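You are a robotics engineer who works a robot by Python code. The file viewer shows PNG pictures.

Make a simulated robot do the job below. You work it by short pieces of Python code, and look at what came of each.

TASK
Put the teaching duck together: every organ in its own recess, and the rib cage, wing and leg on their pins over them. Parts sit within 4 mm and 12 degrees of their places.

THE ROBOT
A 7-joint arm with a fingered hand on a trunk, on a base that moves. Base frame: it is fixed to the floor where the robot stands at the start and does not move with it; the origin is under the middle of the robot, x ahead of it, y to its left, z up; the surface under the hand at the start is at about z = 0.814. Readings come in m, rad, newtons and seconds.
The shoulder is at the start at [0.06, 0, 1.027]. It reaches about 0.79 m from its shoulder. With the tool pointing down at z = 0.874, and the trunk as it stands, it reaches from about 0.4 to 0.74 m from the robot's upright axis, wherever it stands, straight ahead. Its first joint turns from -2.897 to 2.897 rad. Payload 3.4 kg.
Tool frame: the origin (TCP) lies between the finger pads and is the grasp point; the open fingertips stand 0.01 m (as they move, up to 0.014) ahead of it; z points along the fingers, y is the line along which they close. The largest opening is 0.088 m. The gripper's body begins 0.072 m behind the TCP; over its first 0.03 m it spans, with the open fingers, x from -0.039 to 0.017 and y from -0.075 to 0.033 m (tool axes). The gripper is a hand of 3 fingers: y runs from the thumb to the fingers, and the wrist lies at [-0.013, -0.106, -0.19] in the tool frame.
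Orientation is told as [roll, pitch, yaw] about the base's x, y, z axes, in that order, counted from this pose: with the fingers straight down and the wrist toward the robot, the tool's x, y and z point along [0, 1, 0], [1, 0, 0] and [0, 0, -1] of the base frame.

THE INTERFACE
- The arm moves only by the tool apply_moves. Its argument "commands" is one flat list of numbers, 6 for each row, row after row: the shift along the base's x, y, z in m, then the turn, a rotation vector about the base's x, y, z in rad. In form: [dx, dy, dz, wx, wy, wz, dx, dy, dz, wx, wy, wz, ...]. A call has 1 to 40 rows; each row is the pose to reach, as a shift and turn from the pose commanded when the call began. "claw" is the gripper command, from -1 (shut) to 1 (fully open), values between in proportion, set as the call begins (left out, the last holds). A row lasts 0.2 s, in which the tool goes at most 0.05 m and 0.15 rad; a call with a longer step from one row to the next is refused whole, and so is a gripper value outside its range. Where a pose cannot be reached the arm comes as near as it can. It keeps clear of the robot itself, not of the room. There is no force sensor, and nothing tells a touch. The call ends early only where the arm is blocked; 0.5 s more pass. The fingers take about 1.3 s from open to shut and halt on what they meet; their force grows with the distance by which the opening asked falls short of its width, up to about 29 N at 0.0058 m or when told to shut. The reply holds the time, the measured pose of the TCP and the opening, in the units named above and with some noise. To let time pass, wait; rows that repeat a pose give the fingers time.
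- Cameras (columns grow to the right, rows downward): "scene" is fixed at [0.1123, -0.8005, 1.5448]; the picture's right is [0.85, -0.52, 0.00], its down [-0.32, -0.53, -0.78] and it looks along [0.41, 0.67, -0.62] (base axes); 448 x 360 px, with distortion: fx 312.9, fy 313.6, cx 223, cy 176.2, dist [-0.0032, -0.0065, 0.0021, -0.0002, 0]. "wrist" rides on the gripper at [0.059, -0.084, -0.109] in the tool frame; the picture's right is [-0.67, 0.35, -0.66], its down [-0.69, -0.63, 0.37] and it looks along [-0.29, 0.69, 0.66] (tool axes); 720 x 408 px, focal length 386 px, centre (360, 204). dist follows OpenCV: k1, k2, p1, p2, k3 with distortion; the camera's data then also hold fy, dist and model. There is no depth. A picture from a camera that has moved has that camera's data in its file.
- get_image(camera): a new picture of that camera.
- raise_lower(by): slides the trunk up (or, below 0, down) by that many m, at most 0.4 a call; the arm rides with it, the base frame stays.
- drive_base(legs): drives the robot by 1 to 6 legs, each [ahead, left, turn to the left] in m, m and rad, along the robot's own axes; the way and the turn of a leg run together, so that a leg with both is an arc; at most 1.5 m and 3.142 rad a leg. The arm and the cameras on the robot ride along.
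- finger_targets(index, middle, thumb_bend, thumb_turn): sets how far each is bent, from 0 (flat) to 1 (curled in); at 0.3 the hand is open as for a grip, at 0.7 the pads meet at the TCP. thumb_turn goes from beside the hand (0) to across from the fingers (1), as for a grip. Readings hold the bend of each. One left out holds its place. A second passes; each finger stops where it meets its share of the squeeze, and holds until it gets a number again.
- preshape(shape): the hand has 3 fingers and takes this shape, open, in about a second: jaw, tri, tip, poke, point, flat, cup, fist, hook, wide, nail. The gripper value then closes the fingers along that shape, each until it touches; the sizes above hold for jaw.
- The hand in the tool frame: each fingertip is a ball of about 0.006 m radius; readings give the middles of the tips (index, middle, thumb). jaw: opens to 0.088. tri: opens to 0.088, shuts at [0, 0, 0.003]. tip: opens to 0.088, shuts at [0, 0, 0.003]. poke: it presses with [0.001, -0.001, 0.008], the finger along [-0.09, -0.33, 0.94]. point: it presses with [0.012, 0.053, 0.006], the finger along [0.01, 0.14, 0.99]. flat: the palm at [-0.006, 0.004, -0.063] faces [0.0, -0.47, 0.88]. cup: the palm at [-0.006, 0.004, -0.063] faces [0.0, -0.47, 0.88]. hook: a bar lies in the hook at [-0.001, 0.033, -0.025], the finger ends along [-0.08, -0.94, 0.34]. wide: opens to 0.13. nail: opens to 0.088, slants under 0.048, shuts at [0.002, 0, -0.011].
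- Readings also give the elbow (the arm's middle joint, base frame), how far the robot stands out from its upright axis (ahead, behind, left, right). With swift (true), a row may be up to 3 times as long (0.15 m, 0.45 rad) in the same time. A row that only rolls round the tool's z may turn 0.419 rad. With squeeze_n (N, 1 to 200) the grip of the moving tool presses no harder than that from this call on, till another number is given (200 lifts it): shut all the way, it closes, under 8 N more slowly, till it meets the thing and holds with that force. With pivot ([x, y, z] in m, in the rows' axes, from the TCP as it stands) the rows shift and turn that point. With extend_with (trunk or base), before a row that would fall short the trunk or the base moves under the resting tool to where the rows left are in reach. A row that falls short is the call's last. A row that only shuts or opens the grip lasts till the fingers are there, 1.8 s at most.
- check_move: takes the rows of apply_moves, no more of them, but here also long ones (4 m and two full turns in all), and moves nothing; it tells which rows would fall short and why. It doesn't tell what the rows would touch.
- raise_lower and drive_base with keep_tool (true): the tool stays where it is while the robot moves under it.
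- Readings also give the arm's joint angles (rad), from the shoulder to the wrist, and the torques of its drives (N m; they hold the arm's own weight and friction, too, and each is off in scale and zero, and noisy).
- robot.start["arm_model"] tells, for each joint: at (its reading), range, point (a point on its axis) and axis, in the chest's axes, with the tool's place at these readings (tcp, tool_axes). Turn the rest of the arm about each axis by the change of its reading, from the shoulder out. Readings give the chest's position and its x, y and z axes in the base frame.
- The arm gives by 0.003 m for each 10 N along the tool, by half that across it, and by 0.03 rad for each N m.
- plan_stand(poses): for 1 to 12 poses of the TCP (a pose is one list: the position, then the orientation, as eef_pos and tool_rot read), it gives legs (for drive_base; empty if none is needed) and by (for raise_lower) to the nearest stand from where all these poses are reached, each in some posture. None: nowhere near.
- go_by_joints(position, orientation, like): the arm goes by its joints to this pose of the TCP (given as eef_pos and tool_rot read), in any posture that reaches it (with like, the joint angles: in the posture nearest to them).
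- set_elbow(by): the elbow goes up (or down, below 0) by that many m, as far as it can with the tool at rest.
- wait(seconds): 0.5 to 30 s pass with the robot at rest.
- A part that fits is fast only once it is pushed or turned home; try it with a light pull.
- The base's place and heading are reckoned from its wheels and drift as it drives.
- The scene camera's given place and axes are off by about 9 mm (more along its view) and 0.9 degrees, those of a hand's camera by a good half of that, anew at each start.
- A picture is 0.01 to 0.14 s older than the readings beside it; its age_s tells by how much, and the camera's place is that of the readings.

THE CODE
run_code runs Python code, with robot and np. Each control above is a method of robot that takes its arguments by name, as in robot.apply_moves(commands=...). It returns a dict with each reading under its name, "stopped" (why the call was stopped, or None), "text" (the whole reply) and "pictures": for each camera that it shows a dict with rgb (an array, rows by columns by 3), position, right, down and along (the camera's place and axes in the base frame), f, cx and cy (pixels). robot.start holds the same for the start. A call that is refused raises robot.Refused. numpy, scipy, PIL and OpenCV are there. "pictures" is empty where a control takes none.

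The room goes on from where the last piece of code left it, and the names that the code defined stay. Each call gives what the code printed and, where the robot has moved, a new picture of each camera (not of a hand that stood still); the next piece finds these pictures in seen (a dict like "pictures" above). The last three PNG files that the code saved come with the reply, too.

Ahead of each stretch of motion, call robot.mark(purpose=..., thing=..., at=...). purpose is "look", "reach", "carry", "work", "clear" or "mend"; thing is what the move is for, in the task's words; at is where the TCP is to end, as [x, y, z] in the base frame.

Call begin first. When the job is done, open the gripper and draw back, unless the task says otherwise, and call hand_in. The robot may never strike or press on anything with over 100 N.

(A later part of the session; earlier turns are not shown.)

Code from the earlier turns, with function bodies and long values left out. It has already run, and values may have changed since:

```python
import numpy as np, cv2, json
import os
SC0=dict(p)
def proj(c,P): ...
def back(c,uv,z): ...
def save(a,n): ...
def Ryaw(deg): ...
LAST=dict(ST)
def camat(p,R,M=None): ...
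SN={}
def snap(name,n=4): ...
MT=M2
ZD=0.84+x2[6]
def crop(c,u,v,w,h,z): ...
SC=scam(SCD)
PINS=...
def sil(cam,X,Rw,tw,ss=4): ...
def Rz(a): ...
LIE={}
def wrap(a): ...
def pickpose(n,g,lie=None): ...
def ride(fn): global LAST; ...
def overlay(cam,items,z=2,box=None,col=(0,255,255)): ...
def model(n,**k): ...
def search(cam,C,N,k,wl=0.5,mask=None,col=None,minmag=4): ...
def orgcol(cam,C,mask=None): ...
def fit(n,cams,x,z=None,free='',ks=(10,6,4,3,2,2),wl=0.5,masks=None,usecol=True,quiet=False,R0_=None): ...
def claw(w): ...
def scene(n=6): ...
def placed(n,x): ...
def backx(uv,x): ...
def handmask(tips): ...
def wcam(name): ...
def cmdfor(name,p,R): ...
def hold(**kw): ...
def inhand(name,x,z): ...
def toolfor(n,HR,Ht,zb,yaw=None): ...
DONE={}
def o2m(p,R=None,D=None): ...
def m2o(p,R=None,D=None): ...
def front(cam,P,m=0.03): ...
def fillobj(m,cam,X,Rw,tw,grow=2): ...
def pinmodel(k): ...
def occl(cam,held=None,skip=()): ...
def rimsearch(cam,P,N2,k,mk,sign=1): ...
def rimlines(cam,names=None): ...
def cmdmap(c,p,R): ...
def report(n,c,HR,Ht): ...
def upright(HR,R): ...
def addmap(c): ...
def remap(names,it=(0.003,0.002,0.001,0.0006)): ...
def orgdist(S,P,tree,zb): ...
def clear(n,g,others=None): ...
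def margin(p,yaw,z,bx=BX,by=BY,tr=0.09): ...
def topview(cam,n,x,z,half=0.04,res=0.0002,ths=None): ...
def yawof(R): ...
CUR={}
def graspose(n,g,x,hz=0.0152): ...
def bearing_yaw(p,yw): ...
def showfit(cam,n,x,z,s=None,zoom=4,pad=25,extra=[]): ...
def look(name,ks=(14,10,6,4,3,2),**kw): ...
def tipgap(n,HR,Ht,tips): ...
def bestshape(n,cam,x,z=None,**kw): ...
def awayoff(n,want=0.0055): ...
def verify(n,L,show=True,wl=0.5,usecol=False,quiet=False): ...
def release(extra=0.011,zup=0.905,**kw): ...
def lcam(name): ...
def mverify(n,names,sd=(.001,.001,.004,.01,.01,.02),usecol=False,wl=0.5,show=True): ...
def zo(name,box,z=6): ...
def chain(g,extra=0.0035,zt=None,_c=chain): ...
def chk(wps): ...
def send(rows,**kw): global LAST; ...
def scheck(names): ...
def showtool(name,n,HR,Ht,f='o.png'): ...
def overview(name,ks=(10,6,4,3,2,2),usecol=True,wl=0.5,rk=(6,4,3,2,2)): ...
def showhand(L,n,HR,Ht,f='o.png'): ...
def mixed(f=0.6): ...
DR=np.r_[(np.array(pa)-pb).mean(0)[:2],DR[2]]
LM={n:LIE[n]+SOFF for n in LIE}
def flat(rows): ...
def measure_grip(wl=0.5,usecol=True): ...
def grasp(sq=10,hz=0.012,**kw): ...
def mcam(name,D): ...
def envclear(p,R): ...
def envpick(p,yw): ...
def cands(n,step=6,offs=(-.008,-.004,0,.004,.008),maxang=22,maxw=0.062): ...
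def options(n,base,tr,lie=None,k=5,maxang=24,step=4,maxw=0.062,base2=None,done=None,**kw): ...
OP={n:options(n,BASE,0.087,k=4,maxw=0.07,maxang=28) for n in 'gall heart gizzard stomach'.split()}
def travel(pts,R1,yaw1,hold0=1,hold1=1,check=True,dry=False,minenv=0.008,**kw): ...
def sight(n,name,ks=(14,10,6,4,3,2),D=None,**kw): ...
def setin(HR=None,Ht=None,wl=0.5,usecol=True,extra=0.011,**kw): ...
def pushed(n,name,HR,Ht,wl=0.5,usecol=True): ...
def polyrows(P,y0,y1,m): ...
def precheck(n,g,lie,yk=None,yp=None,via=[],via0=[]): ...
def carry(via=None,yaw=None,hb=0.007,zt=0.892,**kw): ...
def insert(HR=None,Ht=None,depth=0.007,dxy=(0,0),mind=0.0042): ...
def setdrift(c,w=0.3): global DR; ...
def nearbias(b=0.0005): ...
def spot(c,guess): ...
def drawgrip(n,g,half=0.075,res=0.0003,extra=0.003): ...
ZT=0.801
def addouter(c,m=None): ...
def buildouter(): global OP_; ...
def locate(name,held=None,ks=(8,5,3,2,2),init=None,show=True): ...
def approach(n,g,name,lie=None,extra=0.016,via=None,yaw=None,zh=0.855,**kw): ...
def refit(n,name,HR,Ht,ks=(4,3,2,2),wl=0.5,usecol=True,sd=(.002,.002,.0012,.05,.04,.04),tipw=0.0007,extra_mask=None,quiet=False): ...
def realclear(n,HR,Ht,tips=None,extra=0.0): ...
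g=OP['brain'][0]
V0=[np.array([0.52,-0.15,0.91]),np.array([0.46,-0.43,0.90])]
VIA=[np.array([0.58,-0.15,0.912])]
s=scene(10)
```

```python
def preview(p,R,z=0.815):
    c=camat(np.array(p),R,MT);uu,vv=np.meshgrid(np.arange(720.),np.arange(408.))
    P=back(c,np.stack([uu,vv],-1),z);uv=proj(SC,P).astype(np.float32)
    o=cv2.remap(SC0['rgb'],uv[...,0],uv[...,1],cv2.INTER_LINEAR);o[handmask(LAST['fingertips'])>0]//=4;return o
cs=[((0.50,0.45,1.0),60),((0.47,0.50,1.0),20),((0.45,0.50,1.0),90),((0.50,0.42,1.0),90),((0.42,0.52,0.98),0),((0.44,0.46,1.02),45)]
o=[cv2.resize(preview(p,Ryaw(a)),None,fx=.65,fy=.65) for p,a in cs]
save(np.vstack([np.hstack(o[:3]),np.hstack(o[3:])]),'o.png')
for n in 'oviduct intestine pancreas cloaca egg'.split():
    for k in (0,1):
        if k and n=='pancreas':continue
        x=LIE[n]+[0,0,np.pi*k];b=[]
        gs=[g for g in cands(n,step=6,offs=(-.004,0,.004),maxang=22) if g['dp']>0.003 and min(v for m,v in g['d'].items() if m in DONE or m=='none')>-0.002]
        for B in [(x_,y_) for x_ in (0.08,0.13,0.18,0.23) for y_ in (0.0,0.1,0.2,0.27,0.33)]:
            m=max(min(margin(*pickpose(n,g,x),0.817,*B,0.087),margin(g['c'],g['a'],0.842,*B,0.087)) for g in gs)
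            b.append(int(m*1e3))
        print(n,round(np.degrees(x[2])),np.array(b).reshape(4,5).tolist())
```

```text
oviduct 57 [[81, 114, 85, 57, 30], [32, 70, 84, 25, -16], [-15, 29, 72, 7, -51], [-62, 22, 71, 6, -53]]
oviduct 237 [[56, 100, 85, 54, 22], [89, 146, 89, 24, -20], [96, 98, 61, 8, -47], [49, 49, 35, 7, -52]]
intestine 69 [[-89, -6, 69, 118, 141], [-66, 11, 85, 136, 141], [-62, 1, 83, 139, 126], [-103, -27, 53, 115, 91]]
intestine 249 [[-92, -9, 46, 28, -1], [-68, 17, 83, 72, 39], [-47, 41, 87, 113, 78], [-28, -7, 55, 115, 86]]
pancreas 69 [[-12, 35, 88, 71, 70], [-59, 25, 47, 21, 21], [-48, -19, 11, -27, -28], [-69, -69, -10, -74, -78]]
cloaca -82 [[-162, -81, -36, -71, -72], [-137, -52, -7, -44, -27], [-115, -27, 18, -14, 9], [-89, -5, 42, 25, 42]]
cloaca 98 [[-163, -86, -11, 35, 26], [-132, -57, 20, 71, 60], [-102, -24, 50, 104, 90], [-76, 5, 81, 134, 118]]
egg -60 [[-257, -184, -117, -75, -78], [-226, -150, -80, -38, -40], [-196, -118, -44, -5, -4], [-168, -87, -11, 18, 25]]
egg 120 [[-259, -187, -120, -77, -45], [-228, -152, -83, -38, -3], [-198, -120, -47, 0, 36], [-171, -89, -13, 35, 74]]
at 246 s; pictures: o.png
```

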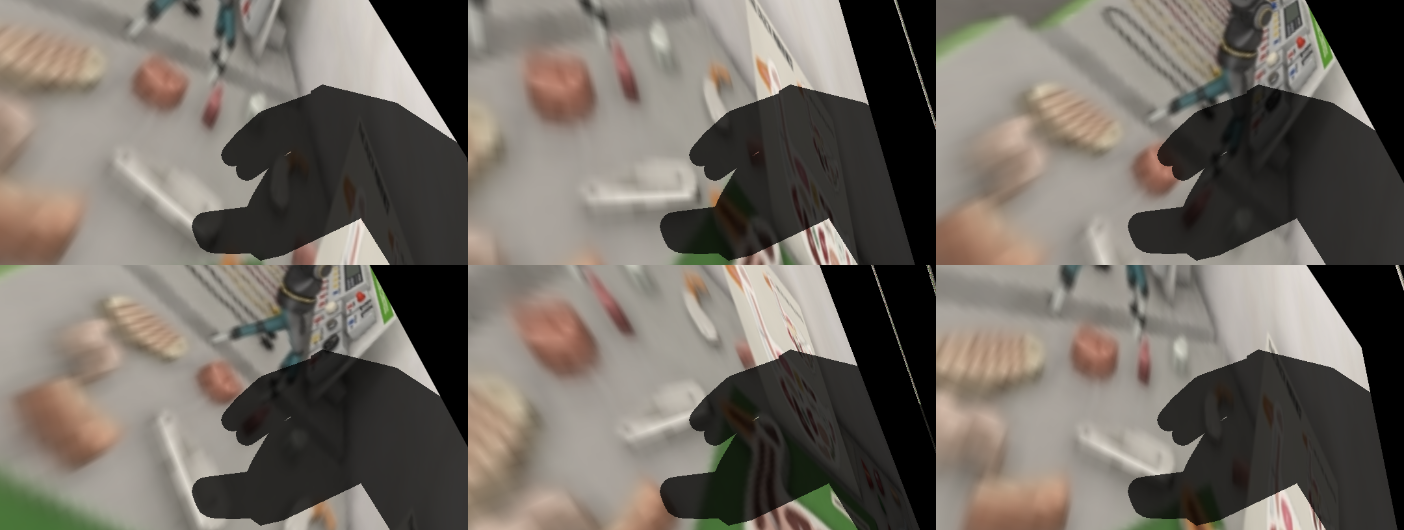

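```python
robot.mark(purpose='reach',thing='oviduct',at=[0.37,0.525,0.82])
r=ride(lambda:robot.drive_base(legs=[[0.0,0.2,0]]))
snap('d0')
travel([np.array([0.47,0.45,0.985])],Ryaw(62),62,hold0=0,hold1=0)
snap('d1');save(np.vstack([SN['d0']['rgb'],SN['d1']['rgb']]),'o.png')
```

```text
stopped None t 247.8 base [0.1373, 0.2005, -0.005] chest [0.1352 0.1998 1.1155] -0.0027 tcp [0.6946 0.4603 0.9097] err [-2.5 -0.9  3.8] [0.27 0.31 0.06]
rows 9 env 176 yaw 25>62
t 250.8 at [0.4681 0.4518 0.9876] err [-1.9  1.8  2.6] [0.3 0.4 0.1] w 0.0356 q [ 0.9  0.4  1.6  2.3 -0.2  0.2 -0.4] chest z 1.1155
at 251 s; pictures: scene, wrist, o.png
```

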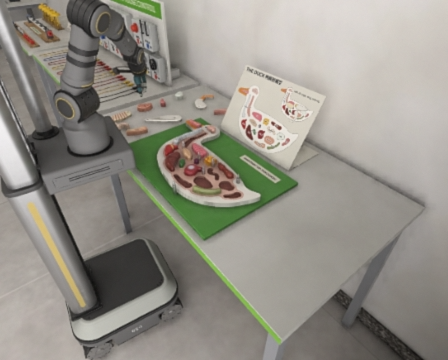

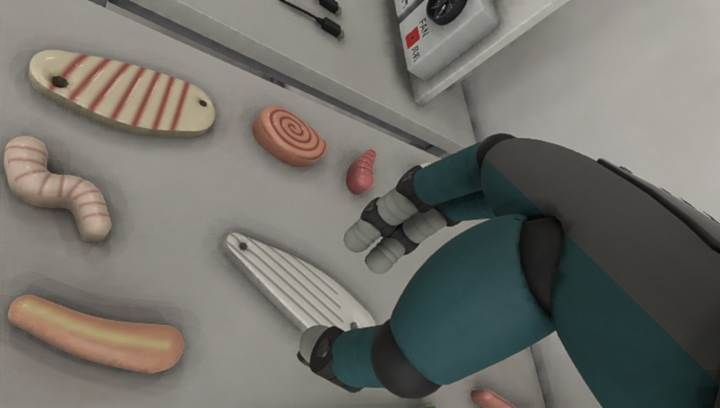

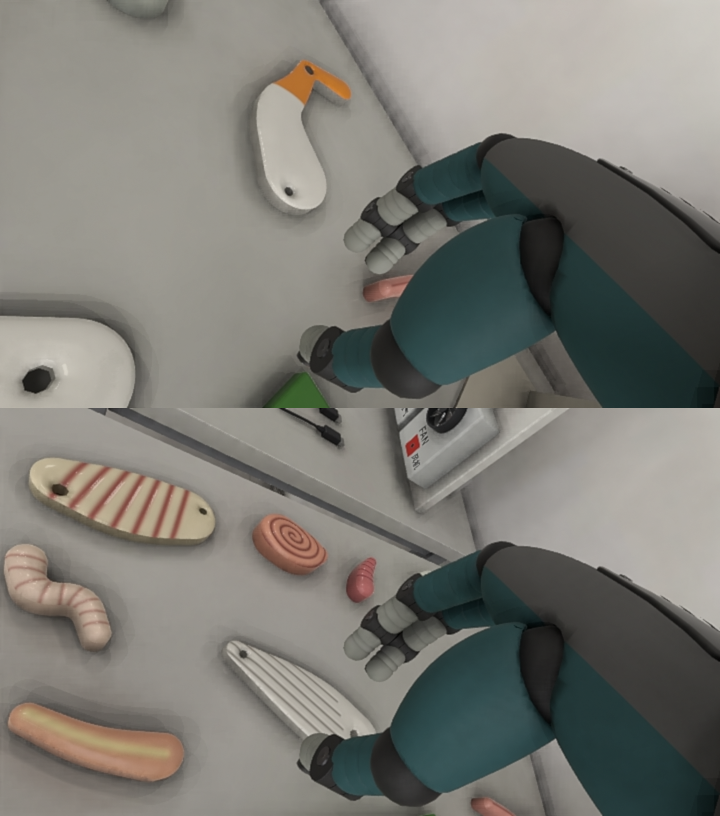

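```python
c0_=mcam('d0',DR);print('board corner',back(c0_,np.array([305,371.]),0.8136),'map 0.7202 0.4166')
c=mcam('d1',DR);ims=[]
for n,uv in dict(oviduct=(62,190),pancreas=(100,340),intestine=(290,137),cloaca=(361,173)).items():
    c0=back(c,np.array(uv,float),0.814);best=[]
    for a in (0,180,-20,160,20,200):
        x,z,s=fit(n,[c],[c0[0],c0[1],LIE[n][2]+np.radians(a)],ks=(10,8,6,4,3,2),quiet=True)
        C_,N_,_=sil(c,model(n),Rz(x[2]),np.r_[x[:2],ZT]);E,ok,b=search(c,C_,N_,3,0.5,None,orgcol(c,C_));best.append((np.mean(np.minimum(np.linalg.norm(E-C_,axis=1),2)),x[0],x[1],wrap(np.degrees(x[2]))))
    best.sort();o=[b for b in best if abs(wrap(b[3]-best[0][3]))>90][0];print(n,np.round(best[0],3),np.round(o,3),np.round((np.array(best[0][1:3])-LIE[n][:2])*1e3))
    LM[n]=np.array([best[0][1],best[0][2],np.radians(best[0][3])])
save(overlay(c,[sil(c,model(n),Rz(LM[n][2]),np.r_[LM[n][:2],ZT])[0] for n in('oviduct','pancreas','intestine','cloaca')],3,(0,90,400,390)),'o.png')
BASE=(0.135,0.2)
for n in ('oviduct','intestine','pancreas'): OP[n]=options(n,BASE,0.087,k=3,offs=np.arange(-.008,.0081,.002))
```

```text
board corner [0.72283237 0.41994059 0.8136    ] map 0.7202 0.4166
oviduct [ 0.615  0.37   0.538 61.619] [   1.09     0.372    0.536 -118.245] [ 1. 12.]
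pancreas [ 0.369  0.423  0.453 68.538] [   1.157    0.411    0.451 -108.2  ] [ 2. 11.]
intestine [ 0.319  0.53   0.663 70.587] [   0.971    0.528    0.662 -110.155] [ 3. 12.]
cloaca [  0.106   0.629   0.664 -86.225] [ 1.192  0.624  0.653 90.26 ] [2. 9.]
oviduct 0 pick -82 place -144 o0 w14 q10 pin8 kidne7 reach 73/105 env 187 s1.7
oviduct 1 pick -110 place -172 o6 w18 q12 pin6 kidne1 reach 29/51 env 184 s5.0
oviduct 2 pick 85 place 24 o-2 w15 q18 pin6 kidne-2 reach 61/138 env 210 s5.0
intestine 0 pick 78 place 8 o-2 w46 q1 pin20 caeca2 reach 73/91 env 266 s1.7
intestine 1 pick 50 place -20 o0 w52 q23 pin36 caeca22 reach 92/49 env 270 s4.6
intestine 2 pick 106 place 36 o-2 w50 q23 pin1 caeca-5 reach 31/121 env 270 s11.8
pancreas 0 pick 84 place 16 o-4 w23 q5 pin5 gizza2 reach 42/42 env 318 s2.1
pancreas 1 pick -107 place -176 o-6 w21 q11 pin7 gizza6 reach 48/44 env 285 s2.7
pancreas 2 pick -79 place -148 o0 w23 q22 pin1 gizza4 reach 52/49 env 287 s7.1
at 251 s; pictures: o.png
```

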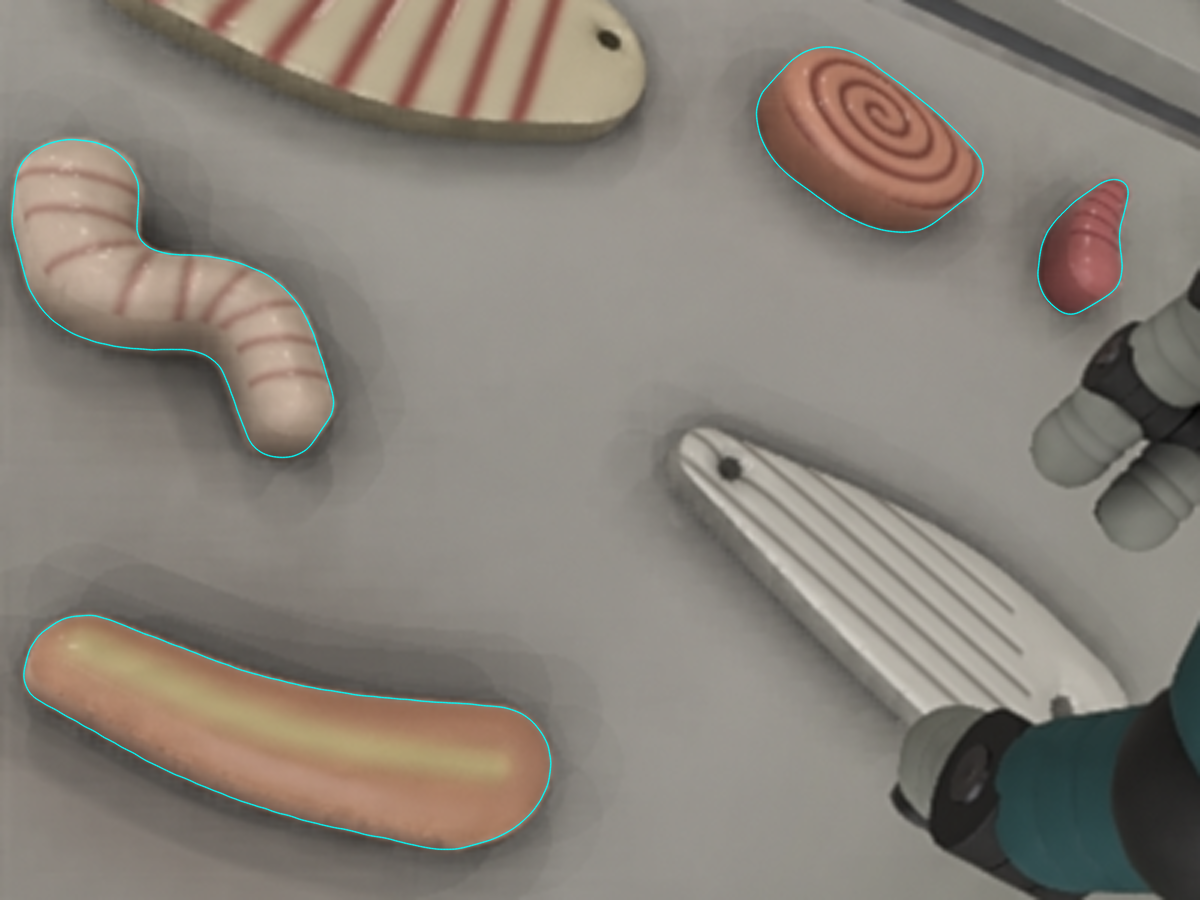

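```python
sh=np.array([-0.0026,-0.0034,0]);DR=DR+sh
for n in('oviduct','pancreas','intestine','cloaca'):LM[n]=LM[n]+sh
g=OP['oviduct'][0];V0=[np.array([0.39,0.525,0.91])];VIA=[np.array([0.48,0.27,0.912])]
if precheck('oviduct',g,LM['oviduct'],via=VIA,via0=V0):
    cam=approach('oviduct',g,'oviduct',extra=0.02,via=V0)
```

```text
oviduct yaw 62 > -82 > -144 every row is in reach
rows 21 env 362 yaw 62>-82
t 256.2 at [0.3702 0.5384 0.8582] err [-0.8  1.8  3.2] [ 0.2 -0.3  0. ] w 0.0352 q [-0.9  0.9  0.4  1.5 -0.6  1.4  3. ] chest z 1.1144
oviduct xy [0.3704 0.5365] th 61.1 z 0.8010 {'H': 28.8, 'c': 1.2, 'rho': 11.0} mad 0.16 inl 1.00 n 336
  moved from expected [ 0.3 -0.7] -0.6
at 256 s; pictures: scene, wrist, o.png
```

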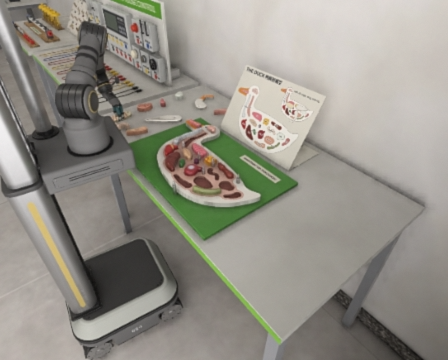

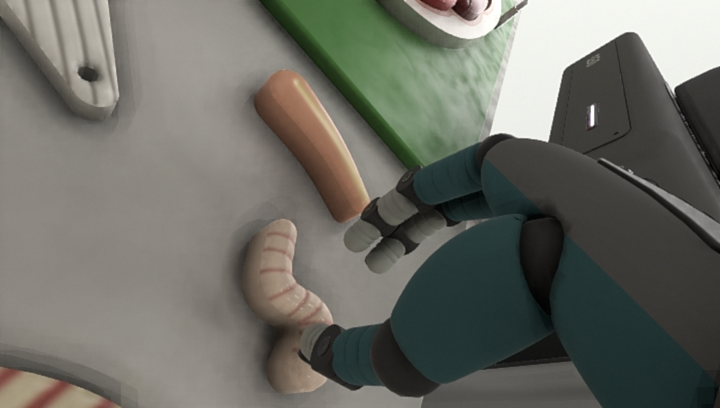

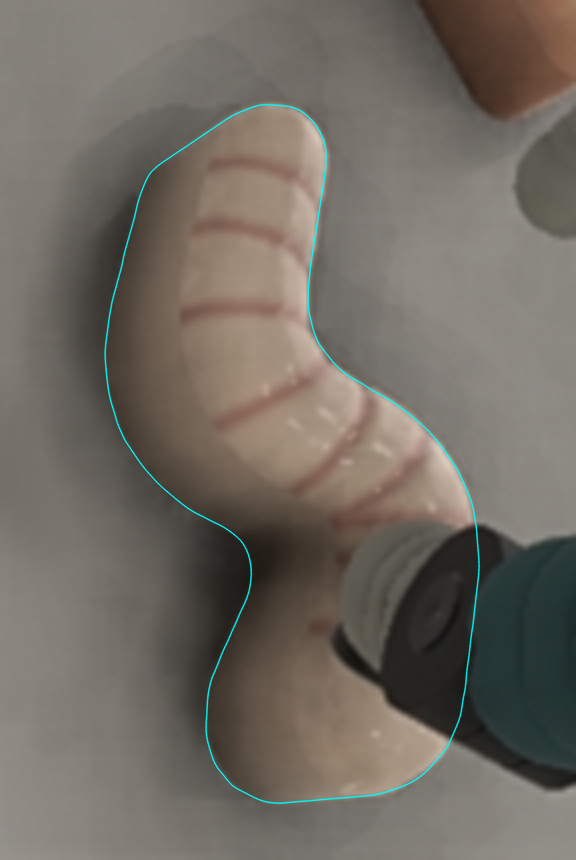

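```python
sight('pancreas','oviduct_h')
if grasp(hz=0.013,sq=10):
    print(realclear('oviduct',CUR['HR'],CUR['Ht']),realclear('oviduct',CUR['HR'],CUR['Ht'],extra=0.0045))
    L=carry(via=VIA,yaw=-144,hb=0.008,ks=(14,10,6,4,3,2,2))
```

```text
pancreas xy [0.4201 0.4489] th 68.7 z 0.8010 {'H': 27.2, 'c': 1.2, 'rho': 11.0} mad 0.08 inl 1.00 n 390
  vs plan [ 0.1 -0.3] 0.2
t 257.6 at [0.3708 0.5361 0.8169] err [-1.4  1.2  2.1] [ 0.  -0.3  0.1] w 0.0352 q [-1.   1.   0.3  1.4 -0.5  1.4  3. ] chest z 1.1148
t 259.2 at [0.3708 0.5363 0.8168] err [-1.4  1.4  2. ] [ 0.  -0.3  0.1] w 0.0108 q [-1.   1.   0.3  1.4 -0.5  1.4  3. ] chest z 1.1148
oviduct xy [0.3703 0.5395] th 60.9 z 0.8010 {'H': 26.7, 'c': 1.2, 'rho': 8.0} mad 0.20 inl 0.94 n 198
  pushed [-0.2  3. ] -0.2 Ht [-0.2 -3.6 15.3]
in hand change mm [0.  0.1 0.1] deg [ 0.4 -0.4  0.5] grow px 0.0 bottom moved [-0.  0.  0.] gaps [-1.7 -1.6 -1.2] h [13.2 12.1 13.5] mad 0.16 inl 0.97 n 199
grip ok True tilt 1.0
('kidney', np.float64(10.7)) ('kidney', np.float64(8.3))
rows 20 env 196 yaw -82>-143
t 263.7 at [ 0.546  -0.0118  0.8564] err [-0.6  0.4  2.3] [-0.1 -0.3 -0.1] w 0.0108 q [ 0.   0.9 -0.3  1.6 -0.3  1.1  2.4] chest z 1.1136
in hand change mm [0.1 0.2 2. ] deg [-4.6  1.8 -2.6] grow px -0.1 bottom moved [0.4 1.2 2.2] gaps [-1.1 -2.  -1.4] h [13.6 13.6 16.7] mad 0.29 inl 0.94 n 266
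locate d mm [2.2 4.4 1.3] deg [ 0.02 -0.05  0.08] mad 0.09 inl 1.00 n 438
drift [-1.8  2. ] -0.08 dz 3.2
oviduct off mm [0.45 3.47] bottom over top mm 9.0 rot deg [-0.1 -0.4  0.1]
oviduct off mm [-0.26  2.42] bottom over top mm 6.8 rot deg [-4.3  2.3  2.6]
at 264 s; pictures: scene, wrist, g.png, o.png
```

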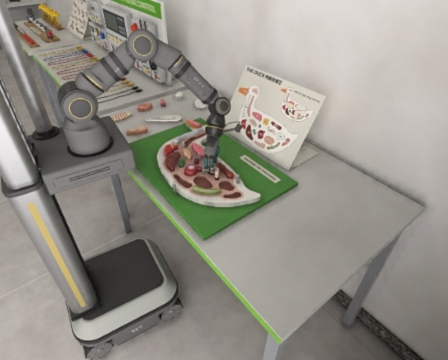

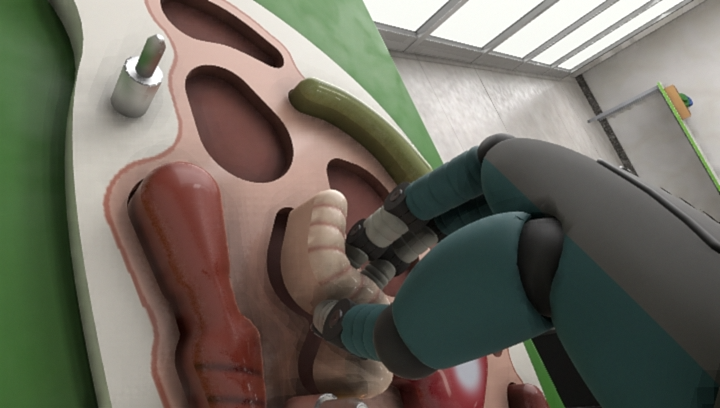

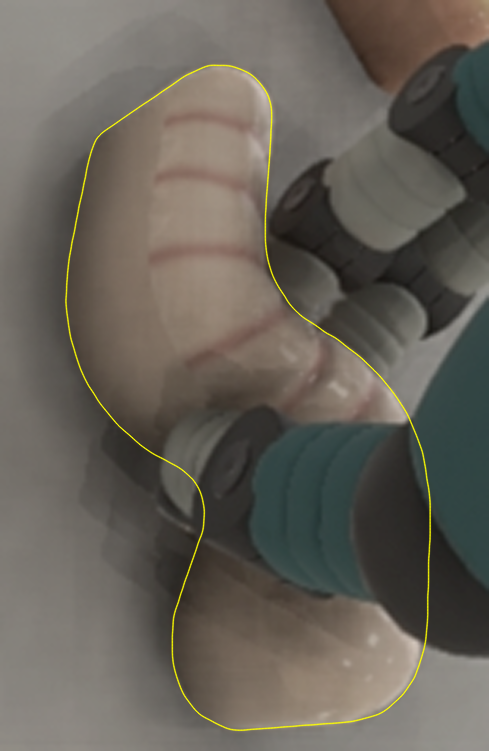

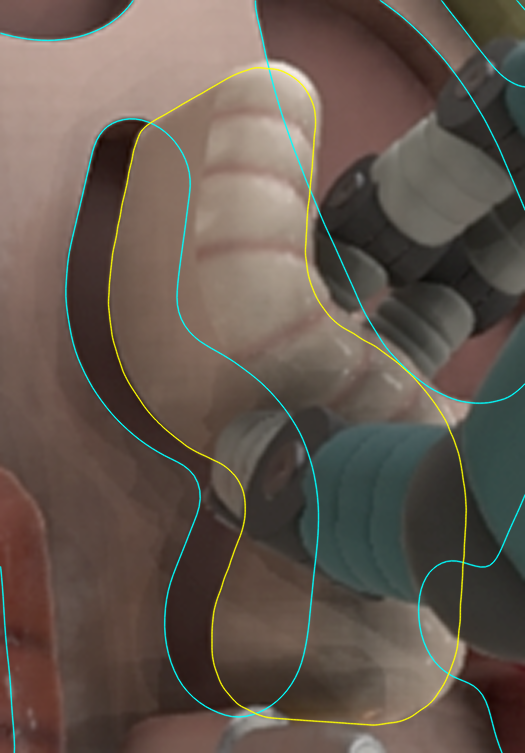

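```python
n='oviduct';K2=dict(wl=1.2,usecol=False)
CUR['re']=refit(n,n+'_o',CUR['HR'],CUR['Ht'],ks=(4,3,2,2),sd=(.0015,.0015,.0015,.04,.05,.03),**K2);report(n,L,*CUR['re']);showhand(L,n,*CUR['re'])
print(SN['oviduct_g']['read']['fingertips'],LAST['fingertips'])
```

```text
in hand change mm [0.7 0.  0.8] deg [-0.2  2.4 -0.6] grow px 0.0 bottom moved [1.2 0.1 0.9] gaps [-1.1 -1.6 -1. ] h [13.1 13.3 14.5] mad 0.19 inl 0.88 n 346
oviduct off mm [1.1  2.48] bottom over top mm 8.1 rot deg [-2.1 -1.6  0.7]
[[0.0054, 0.008, 0.0023], [-0.0091, 0.0095, 0.0032], [-0.0002, -0.0145, 0.0017]] [[0.0061, 0.0085, 0.003], [-0.0091, 0.0095, 0.0032], [-0.0002, -0.0145, 0.0017]]
at 264 s; pictures: o.png
```

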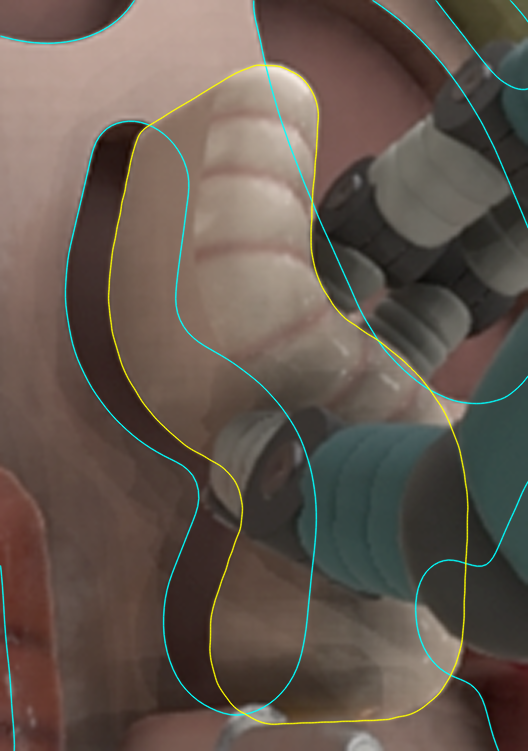

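```python
L2=insert(*mixed(),dxy=nearbias(0.0002));pushed(n,n+'_i',*CUR['re'],**K2)
```

```text
t 264.8 at [ 0.5453 -0.0148  0.8414] err [-0.9  0.4  2. ] [-0.6 -0.4  0.1] w 0.0108 q [ 0.1  1.  -0.3  1.5 -0.3  1.1  2.3] chest z 1.1136
locate d mm [ 0.3 -0.6  1.6] deg [ 0.04 -0.02 -0.1 ] mad 0.09 inl 1.00 n 368
oviduct off mm [-0.09 -0.27] bottom over top mm -6.5 rot deg [-0.4 -0.1  0. ]
outline shift px: median 0.2, 20/80% -0.7 0.7, n 112
at 265 s; pictures: scene, wrist, o.png
```

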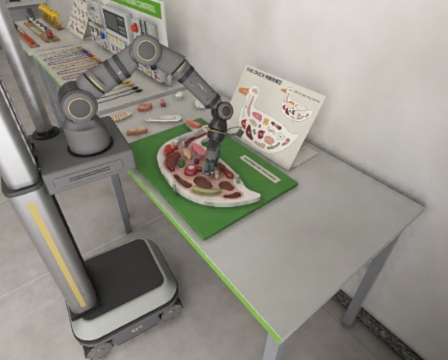

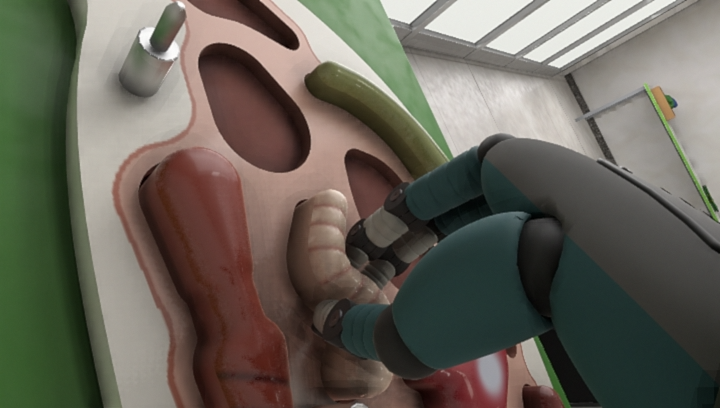

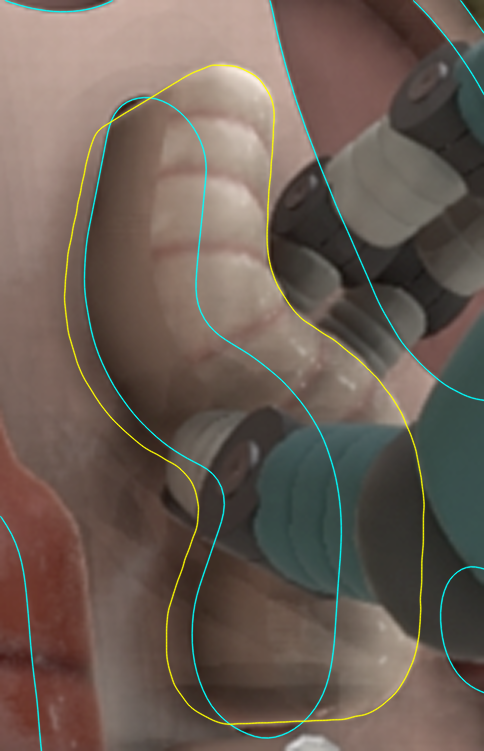

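```python
os.remove('o.png');L=release(extra=0.009,**K2)
for n in('pancreas','intestine','cloaca'):LM[n]=LM[n]+[0.0016,0.0045,0]
for n in ('intestine','pancreas'): OP[n]=options(n,BASE,0.087,k=2,offs=np.arange(-.008,.0081,.002))
VIA=[np.array([0.55,0.27,0.912])]
precheck('intestine',OP['intestine'][0],LM['intestine'],via=VIA,via0=[np.array([0.56,0.3,0.91])])
for k in (0,1):precheck('pancreas',OP['pancreas'][k],LM['pancreas'],via=[np.array([0.56,0.25,0.912])],via0=[np.array([0.54,0.25,0.91])])
```

```text
t 265.9 at [ 0.545  -0.0148  0.8416] err [-1.2  0.4  2.2] [-0.6 -0.4  0.1] w 0.0177 q [ 0.1  1.  -0.3  1.5 -0.3  1.1  2.3] chest z 1.1136
t 267.3 at [ 0.5452 -0.0142  0.9078] err [-1.   1.   2.8] [-0.6 -0.4  0.1] w 0.0191 q [ 0.   0.8 -0.4  1.6 -0.3  1.2  2.3] chest z 1.1136
locate d mm [1.2 0.1 0.9] deg [ 0.06 -0.01 -0.02] mad 0.09 inl 1.00 n 583
seat oviduct mm [-0.  -0.4  0.7] deg [0.5 0.3 0.5] mad 0.20 n 229
intestine 0 pick 78 place 8 o-2 w46 q1 pin20 caeca2 reach 73/91 env 266 s1.7
intestine 1 pick 50 place -20 o0 w52 q23 pin36 ovidu1 reach 92/49 env 270 s4.9
pancreas 0 pick 84 place 16 o-4 w23 q5 pin5 gizza2 reach 42/42 env 318 s2.1
pancreas 1 pick -107 place -176 o-6 w21 q11 pin7 gizza6 reach 48/44 env 285 s2.7
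intestine yaw -143 > 78 > 7 every row is in reach
pancreas yaw -143 > 84 > 16 would fall short: row 9, 10, 11, 12, 13 (row 9: joint 4 at its end (1 is at the shoulder); short by 0.012 m and 0.087 rad; another posture of the arm reaches the last pose; with extend_with the robot 
pancreas yaw -143 > -107 > -176 every row is in reach
at 267 s; pictures: scene, wrist, v.png
```

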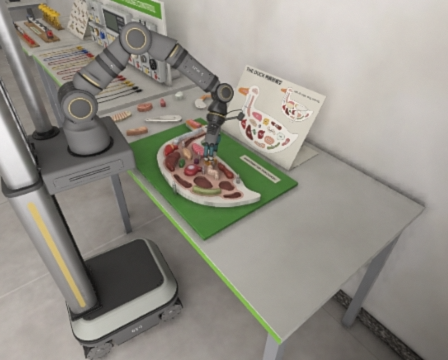

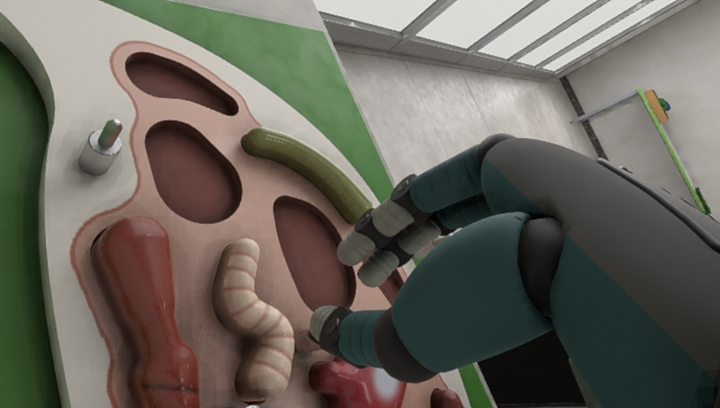

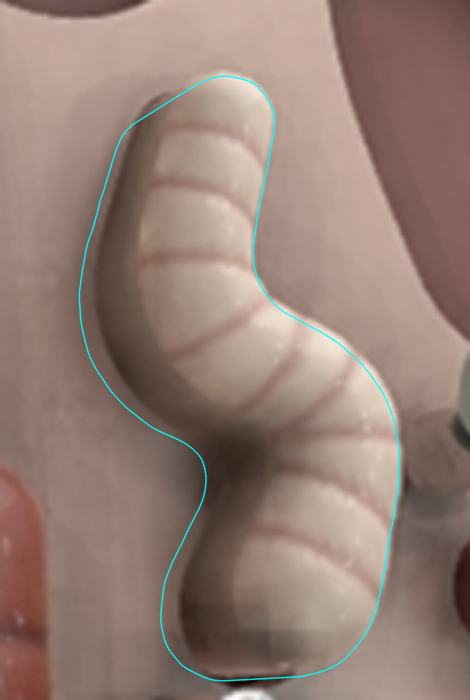

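```python
print({k:round(v*1e3,1) for k,v in OP['intestine'][0]['d'].items()})
g=OP['pancreas'][1];V0=[np.array([0.47,0.33,0.91]),np.array([0.435,0.41,0.90])];VIA=[np.array([0.48,0.22,0.912])]
cam=approach('pancreas',g,'pancreas',extra=0.02,via=V0)
```

```text
{'spleen': np.float64(88.0), 'gall': np.float64(112.6), 'gizzard': np.float64(41.6), 'ovary': np.float64(62.6), 'kidney': np.float64(44.7), 'oviduct': np.float64(3.2), 'caeca': np.float64(2.2), 'egg': np.float64(23.1), 'cloaca': np.float64(81.9), 'pancreas': np.float64(3.2), 'none': 50.0}
rows 15 env 217 yaw -143>-107
t 270.9 at [0.4163 0.4509 0.8575] err [-1.7  0.3  2.5] [-0.1 -0.7 -0.1] w 0.0398 q [-1.   0.8 -0.1  1.7 -0.1  1.3  2.9] chest z 1.1144
pancreas xy [0.423  0.4507] th 68.5 z 0.8010 {'H': 27.8, 'c': 1.2, 'rho': 11.0} mad 0.09 inl 1.00 n 391
  moved from expected [-0.  -0.6] -0.3
at 271 s; pictures: scene, wrist, o.png
```

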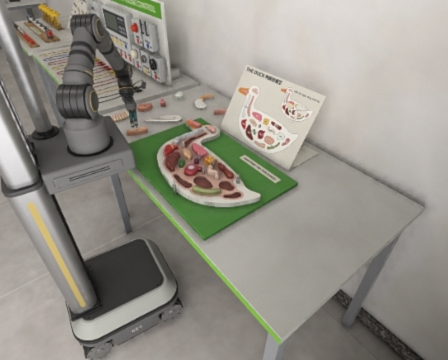

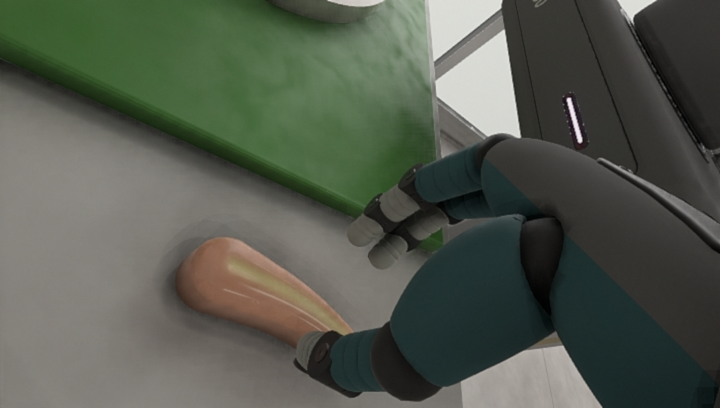

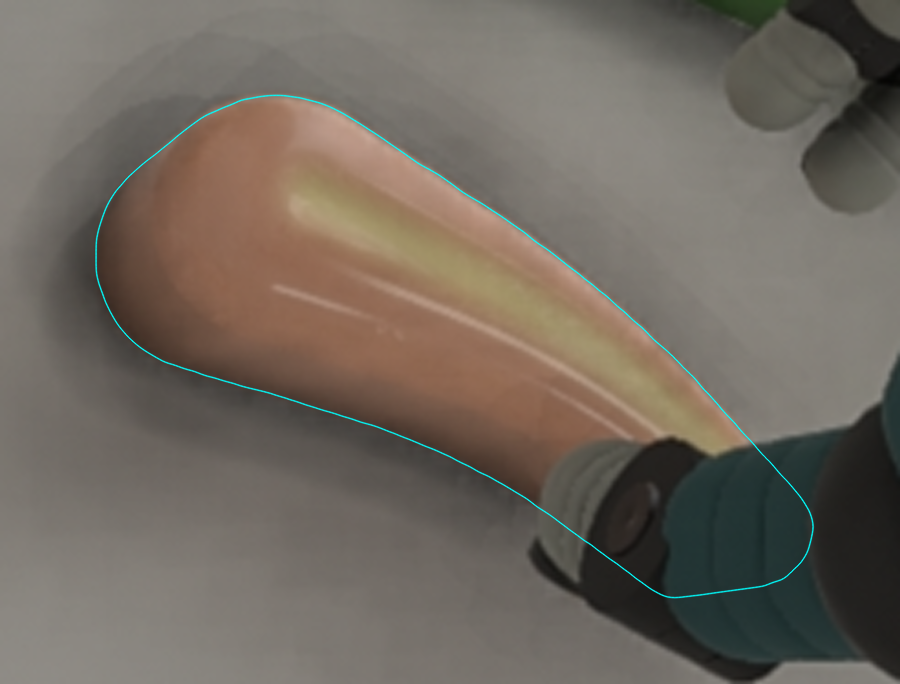

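```python
if grasp(hz=0.013,sq=11):
    print(realclear('pancreas',CUR['HR'],CUR['Ht'],extra=0.0045))
    L=carry(via=VIA,yaw=-176,hb=0.008,wl=0.8)
```

```text
t 272.1 at [0.4182 0.4498 0.8182] err [-1.3 -0.1  3.1] [-0.1 -0.7  0.1] w 0.0398 q [-1.1  0.9 -0.2  1.6 -0.   1.2  2.9] chest z 1.1148
t 273.8 at [0.4178 0.4495 0.8179] err [-1.7 -0.4  2.8] [-0.1 -0.7  0.2] w 0.0154 q [-1.1  0.9 -0.2  1.6 -0.   1.2  2.9] chest z 1.1148
pancreas xy [0.4244 0.4526] th 63.3 z 0.8010 {'H': 25.7, 'c': 1.2, 'rho': 8.0} mad 0.17 inl 1.00 n 308
  pushed [1.4 2. ] -5.2 Ht [ 5.4 -4.5 16.6]
in hand change mm [ 0.1 -0.4 -0.8] deg [-0.3 -0.3  0.1] grow px -0.0 bottom moved [ 0.  -0.4 -0.7] gaps [-2.3 -0.6 -1.9] h [12.5 12.2 13.9] mad 0.11 inl 1.00 n 308
grip ok True tilt 1.0
('gizzard', np.float64(5.9))
rows 17 env 258 yaw -107>-170
t 277.7 at [0.4269 0.0073 0.857 ] err [-0.9 -0.   2.5] [-0.4 -0.2  0.3] w 0.0144 q [-0.2  0.8 -0.7  2.   0.1  1.   2.4] chest z 1.1156
in hand change mm [0.6 0.1 0.4] deg [ 1.6 -0.6  4.4] grow px 0.0 bottom moved [0.9 0.2 0.3] gaps [-2.8 -0.6 -2.9] h [13.2 13.6 14. ] mad 0.13 inl 0.99 n 326
locate d mm [ 1.9 -0.4  1.6] deg [-0.03  0.04  0.07] mad 0.20 inl 0.96 n 185
drift [-1.5  1.8] 0.02 dz 3.4
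pancreas off mm [ 0.49 -0.45] bottom over top mm 9.3 rot deg [-0.4 -0.1  0.3]
pancreas off mm [ 0.44 -1.34] bottom over top mm 9.0 rot deg [ 0.6 -1.6 -4. ]
at 278 s; pictures: scene, wrist, g.png, o.png
```

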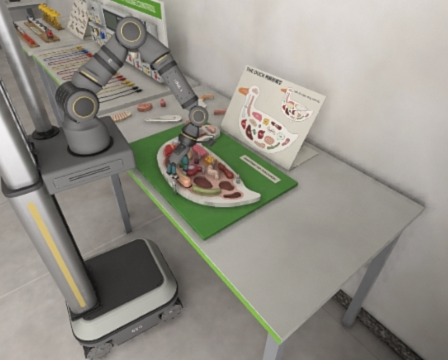

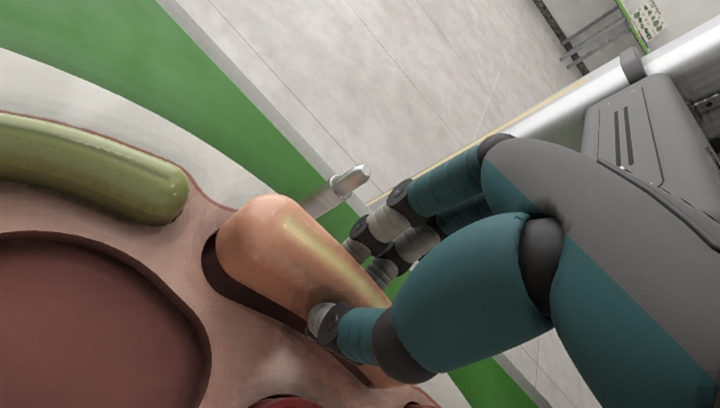

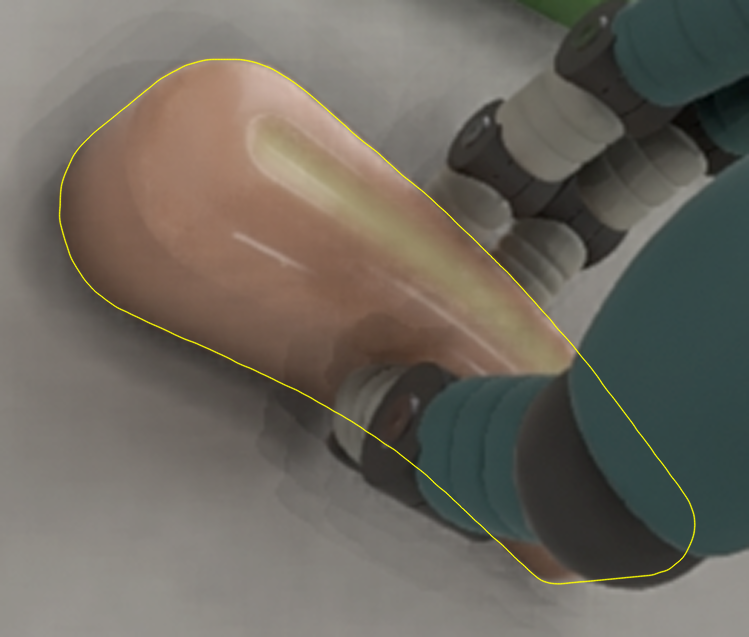

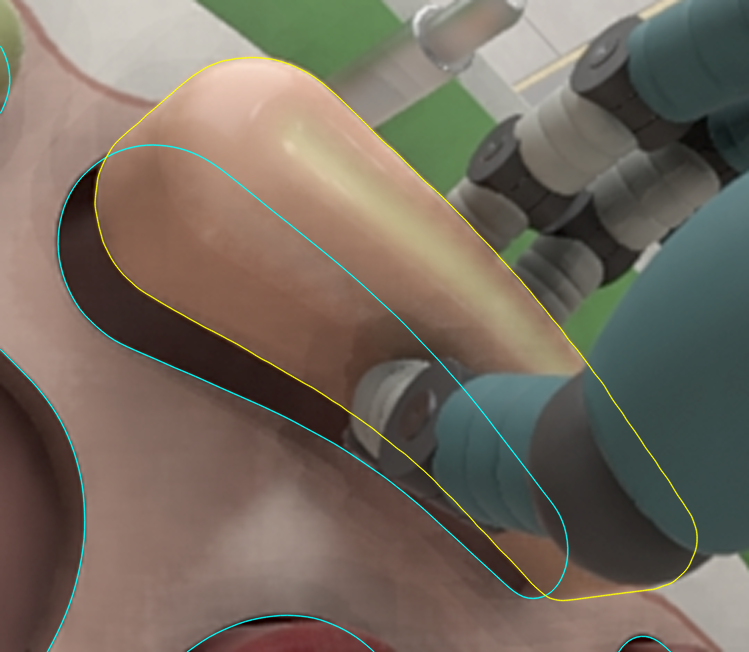

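```python
def pinclear(n,HR,Ht,extra=0.0,dxy=(0,0)):
    tips=np.array(LAST['fingertips']);p,R=toolfor(n,HR,Ht,ZD-0.006);u=R[:2,1]/np.linalg.norm(R[:2,1])
    g=dict(c=p[:2],psi=np.arctan2(u[1],u[0]),t=tips[:,1]);S=chain(g,extra);S[:,2]+=(p[2]-0.003)-(ZD+0.0072);o={}
    for k,q in PINS.items():
        h=np.linalg.norm(S[:,:2]-np.array(q),axis=1);o[k]=min((np.hypot(np.maximum(h-0.006,0),np.maximum(S[:,2]-0.854,0))-S[:,3]).min(),(np.hypot(np.maximum(h-0.004,0),np.maximum(S[:,2]-0.870,0))-S[:,3]).min())
    k=min(o,key=o.get);return k,round(o[k]*1e3,1),np.round((np.r_[PINS[k],0.87]-p)@R*1e3,1)
print(pinclear('pancreas',*mixed()),pinclear('pancreas',*mixed(),extra=0.005),LAST['fingertips'])
print('index pip',np.round(backx((400,194),0.008)*1e3,1),'dip',np.round(backx((360,230),0.006)*1e3,1))
```

```text
('leg_k', np.float64(3.3), array([ 22.9,  42.8, -25.9])) ('leg_k', np.float64(2.7), array([ 22.9,  42.8, -25.9])) [[0.0044, 0.0112, 0.0032], [-0.0096, 0.0114, 0.0025], [0.002, -0.0161, 0.0017]]
index pip [  8.   36.3 -19.5] dip [ 6.  27.1  2.1]
at 278 s; pictures: none, as the robot has not moved
```

```python
L=setin(dxy=nearbias(0.0002),extra=0.009,wl=0.8)
```

```text
t 278.7 at [0.4257 0.0086 0.8417] err [-1.8  0.3  2.8] [-0.5 -0.   0.1] w 0.0141 q [-0.2  0.8 -0.7  2.   0.1  1.   2.4] chest z 1.1156
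locate d mm [ 1.  -0.9  1.7] deg [-0.04  0.06  0.12] mad 0.11 inl 0.94 n 156
pancreas off mm [-0.19 -0.26] bottom over top mm -6.1 rot deg [-0.1  0.1 -0. ]
outline shift px: median -1.0, 20/80% -1.2 -0.8, n 130
t 279.9 at [0.4256 0.0082 0.8412] err [-1.9 -0.1  2.3] [-0.5 -0.1  0.1] w 0.0262 q [-0.2  0.8 -0.7  2.   0.1  1.   2.4] chest z 1.1156
t 281.4 at [0.427  0.0088 0.9076] err [-0.5  0.5  2.6] [-0.5 -0.1  0.1] w 0.0261 q [-0.3  0.7 -0.8  2.  -0.   1.1  2.4] chest z 1.1156
locate d mm [ 0.7 -0.7  1.7] deg [-0.03  0.03  0.  ] mad 0.10 inl 0.98 n 174
seat pancreas mm [-0.5 -0.1  1.1] deg [-0.3 -0.3 -0.1] mad 0.16 n 205
at 281 s; pictures: scene, wrist, v.png
```

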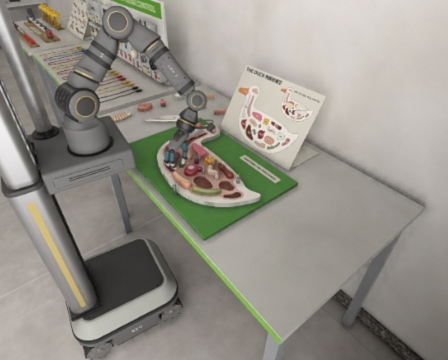

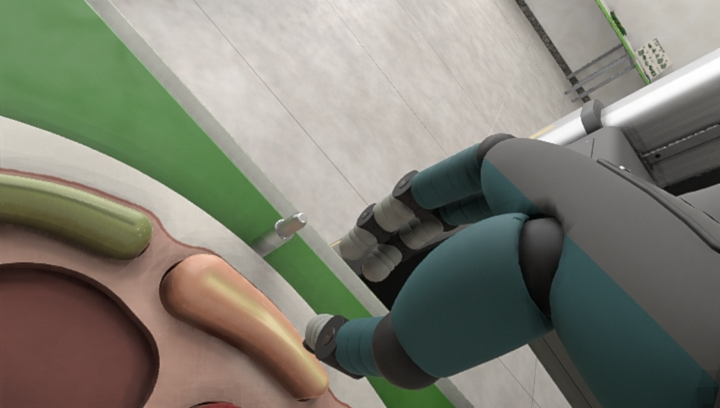

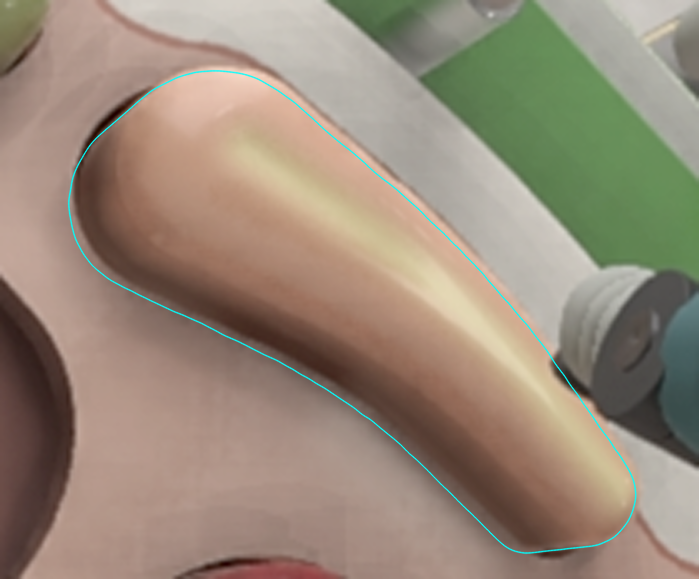

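```python
g=OP['intestine'][0];V0=[np.array([0.56,0.27,0.91]),np.array([0.535,0.60,0.90])];VIA=[np.array([0.57,0.25,0.912])]
if precheck('intestine',g,LM['intestine'],via=VIA,via0=V0):
    cam=approach('intestine',g,'intestine',extra=0.018,via=V0)
```

```text
intestine yaw -166 > 78 > 8 every row is in reach
rows 33 env 199 yaw -166>78
t 289.2 at [0.5306 0.6606 0.8582] err [-1.2 -0.3  3.2] [ 0.1  0.3 -0.1] w 0.0652 q [-0.2  1.3  1.   1.4 -1.1  0.4 -0. ] chest z 1.115
intestine xy [0.5306 0.6618] th 70.9 z 0.8010 {'H': 26.2, 'c': 1.2, 'rho': 11.0} mad 0.16 inl 1.00 n 372
  moved from expected [-0.5 -0.4] 0.3
at 289 s; pictures: scene, wrist, o.png
```

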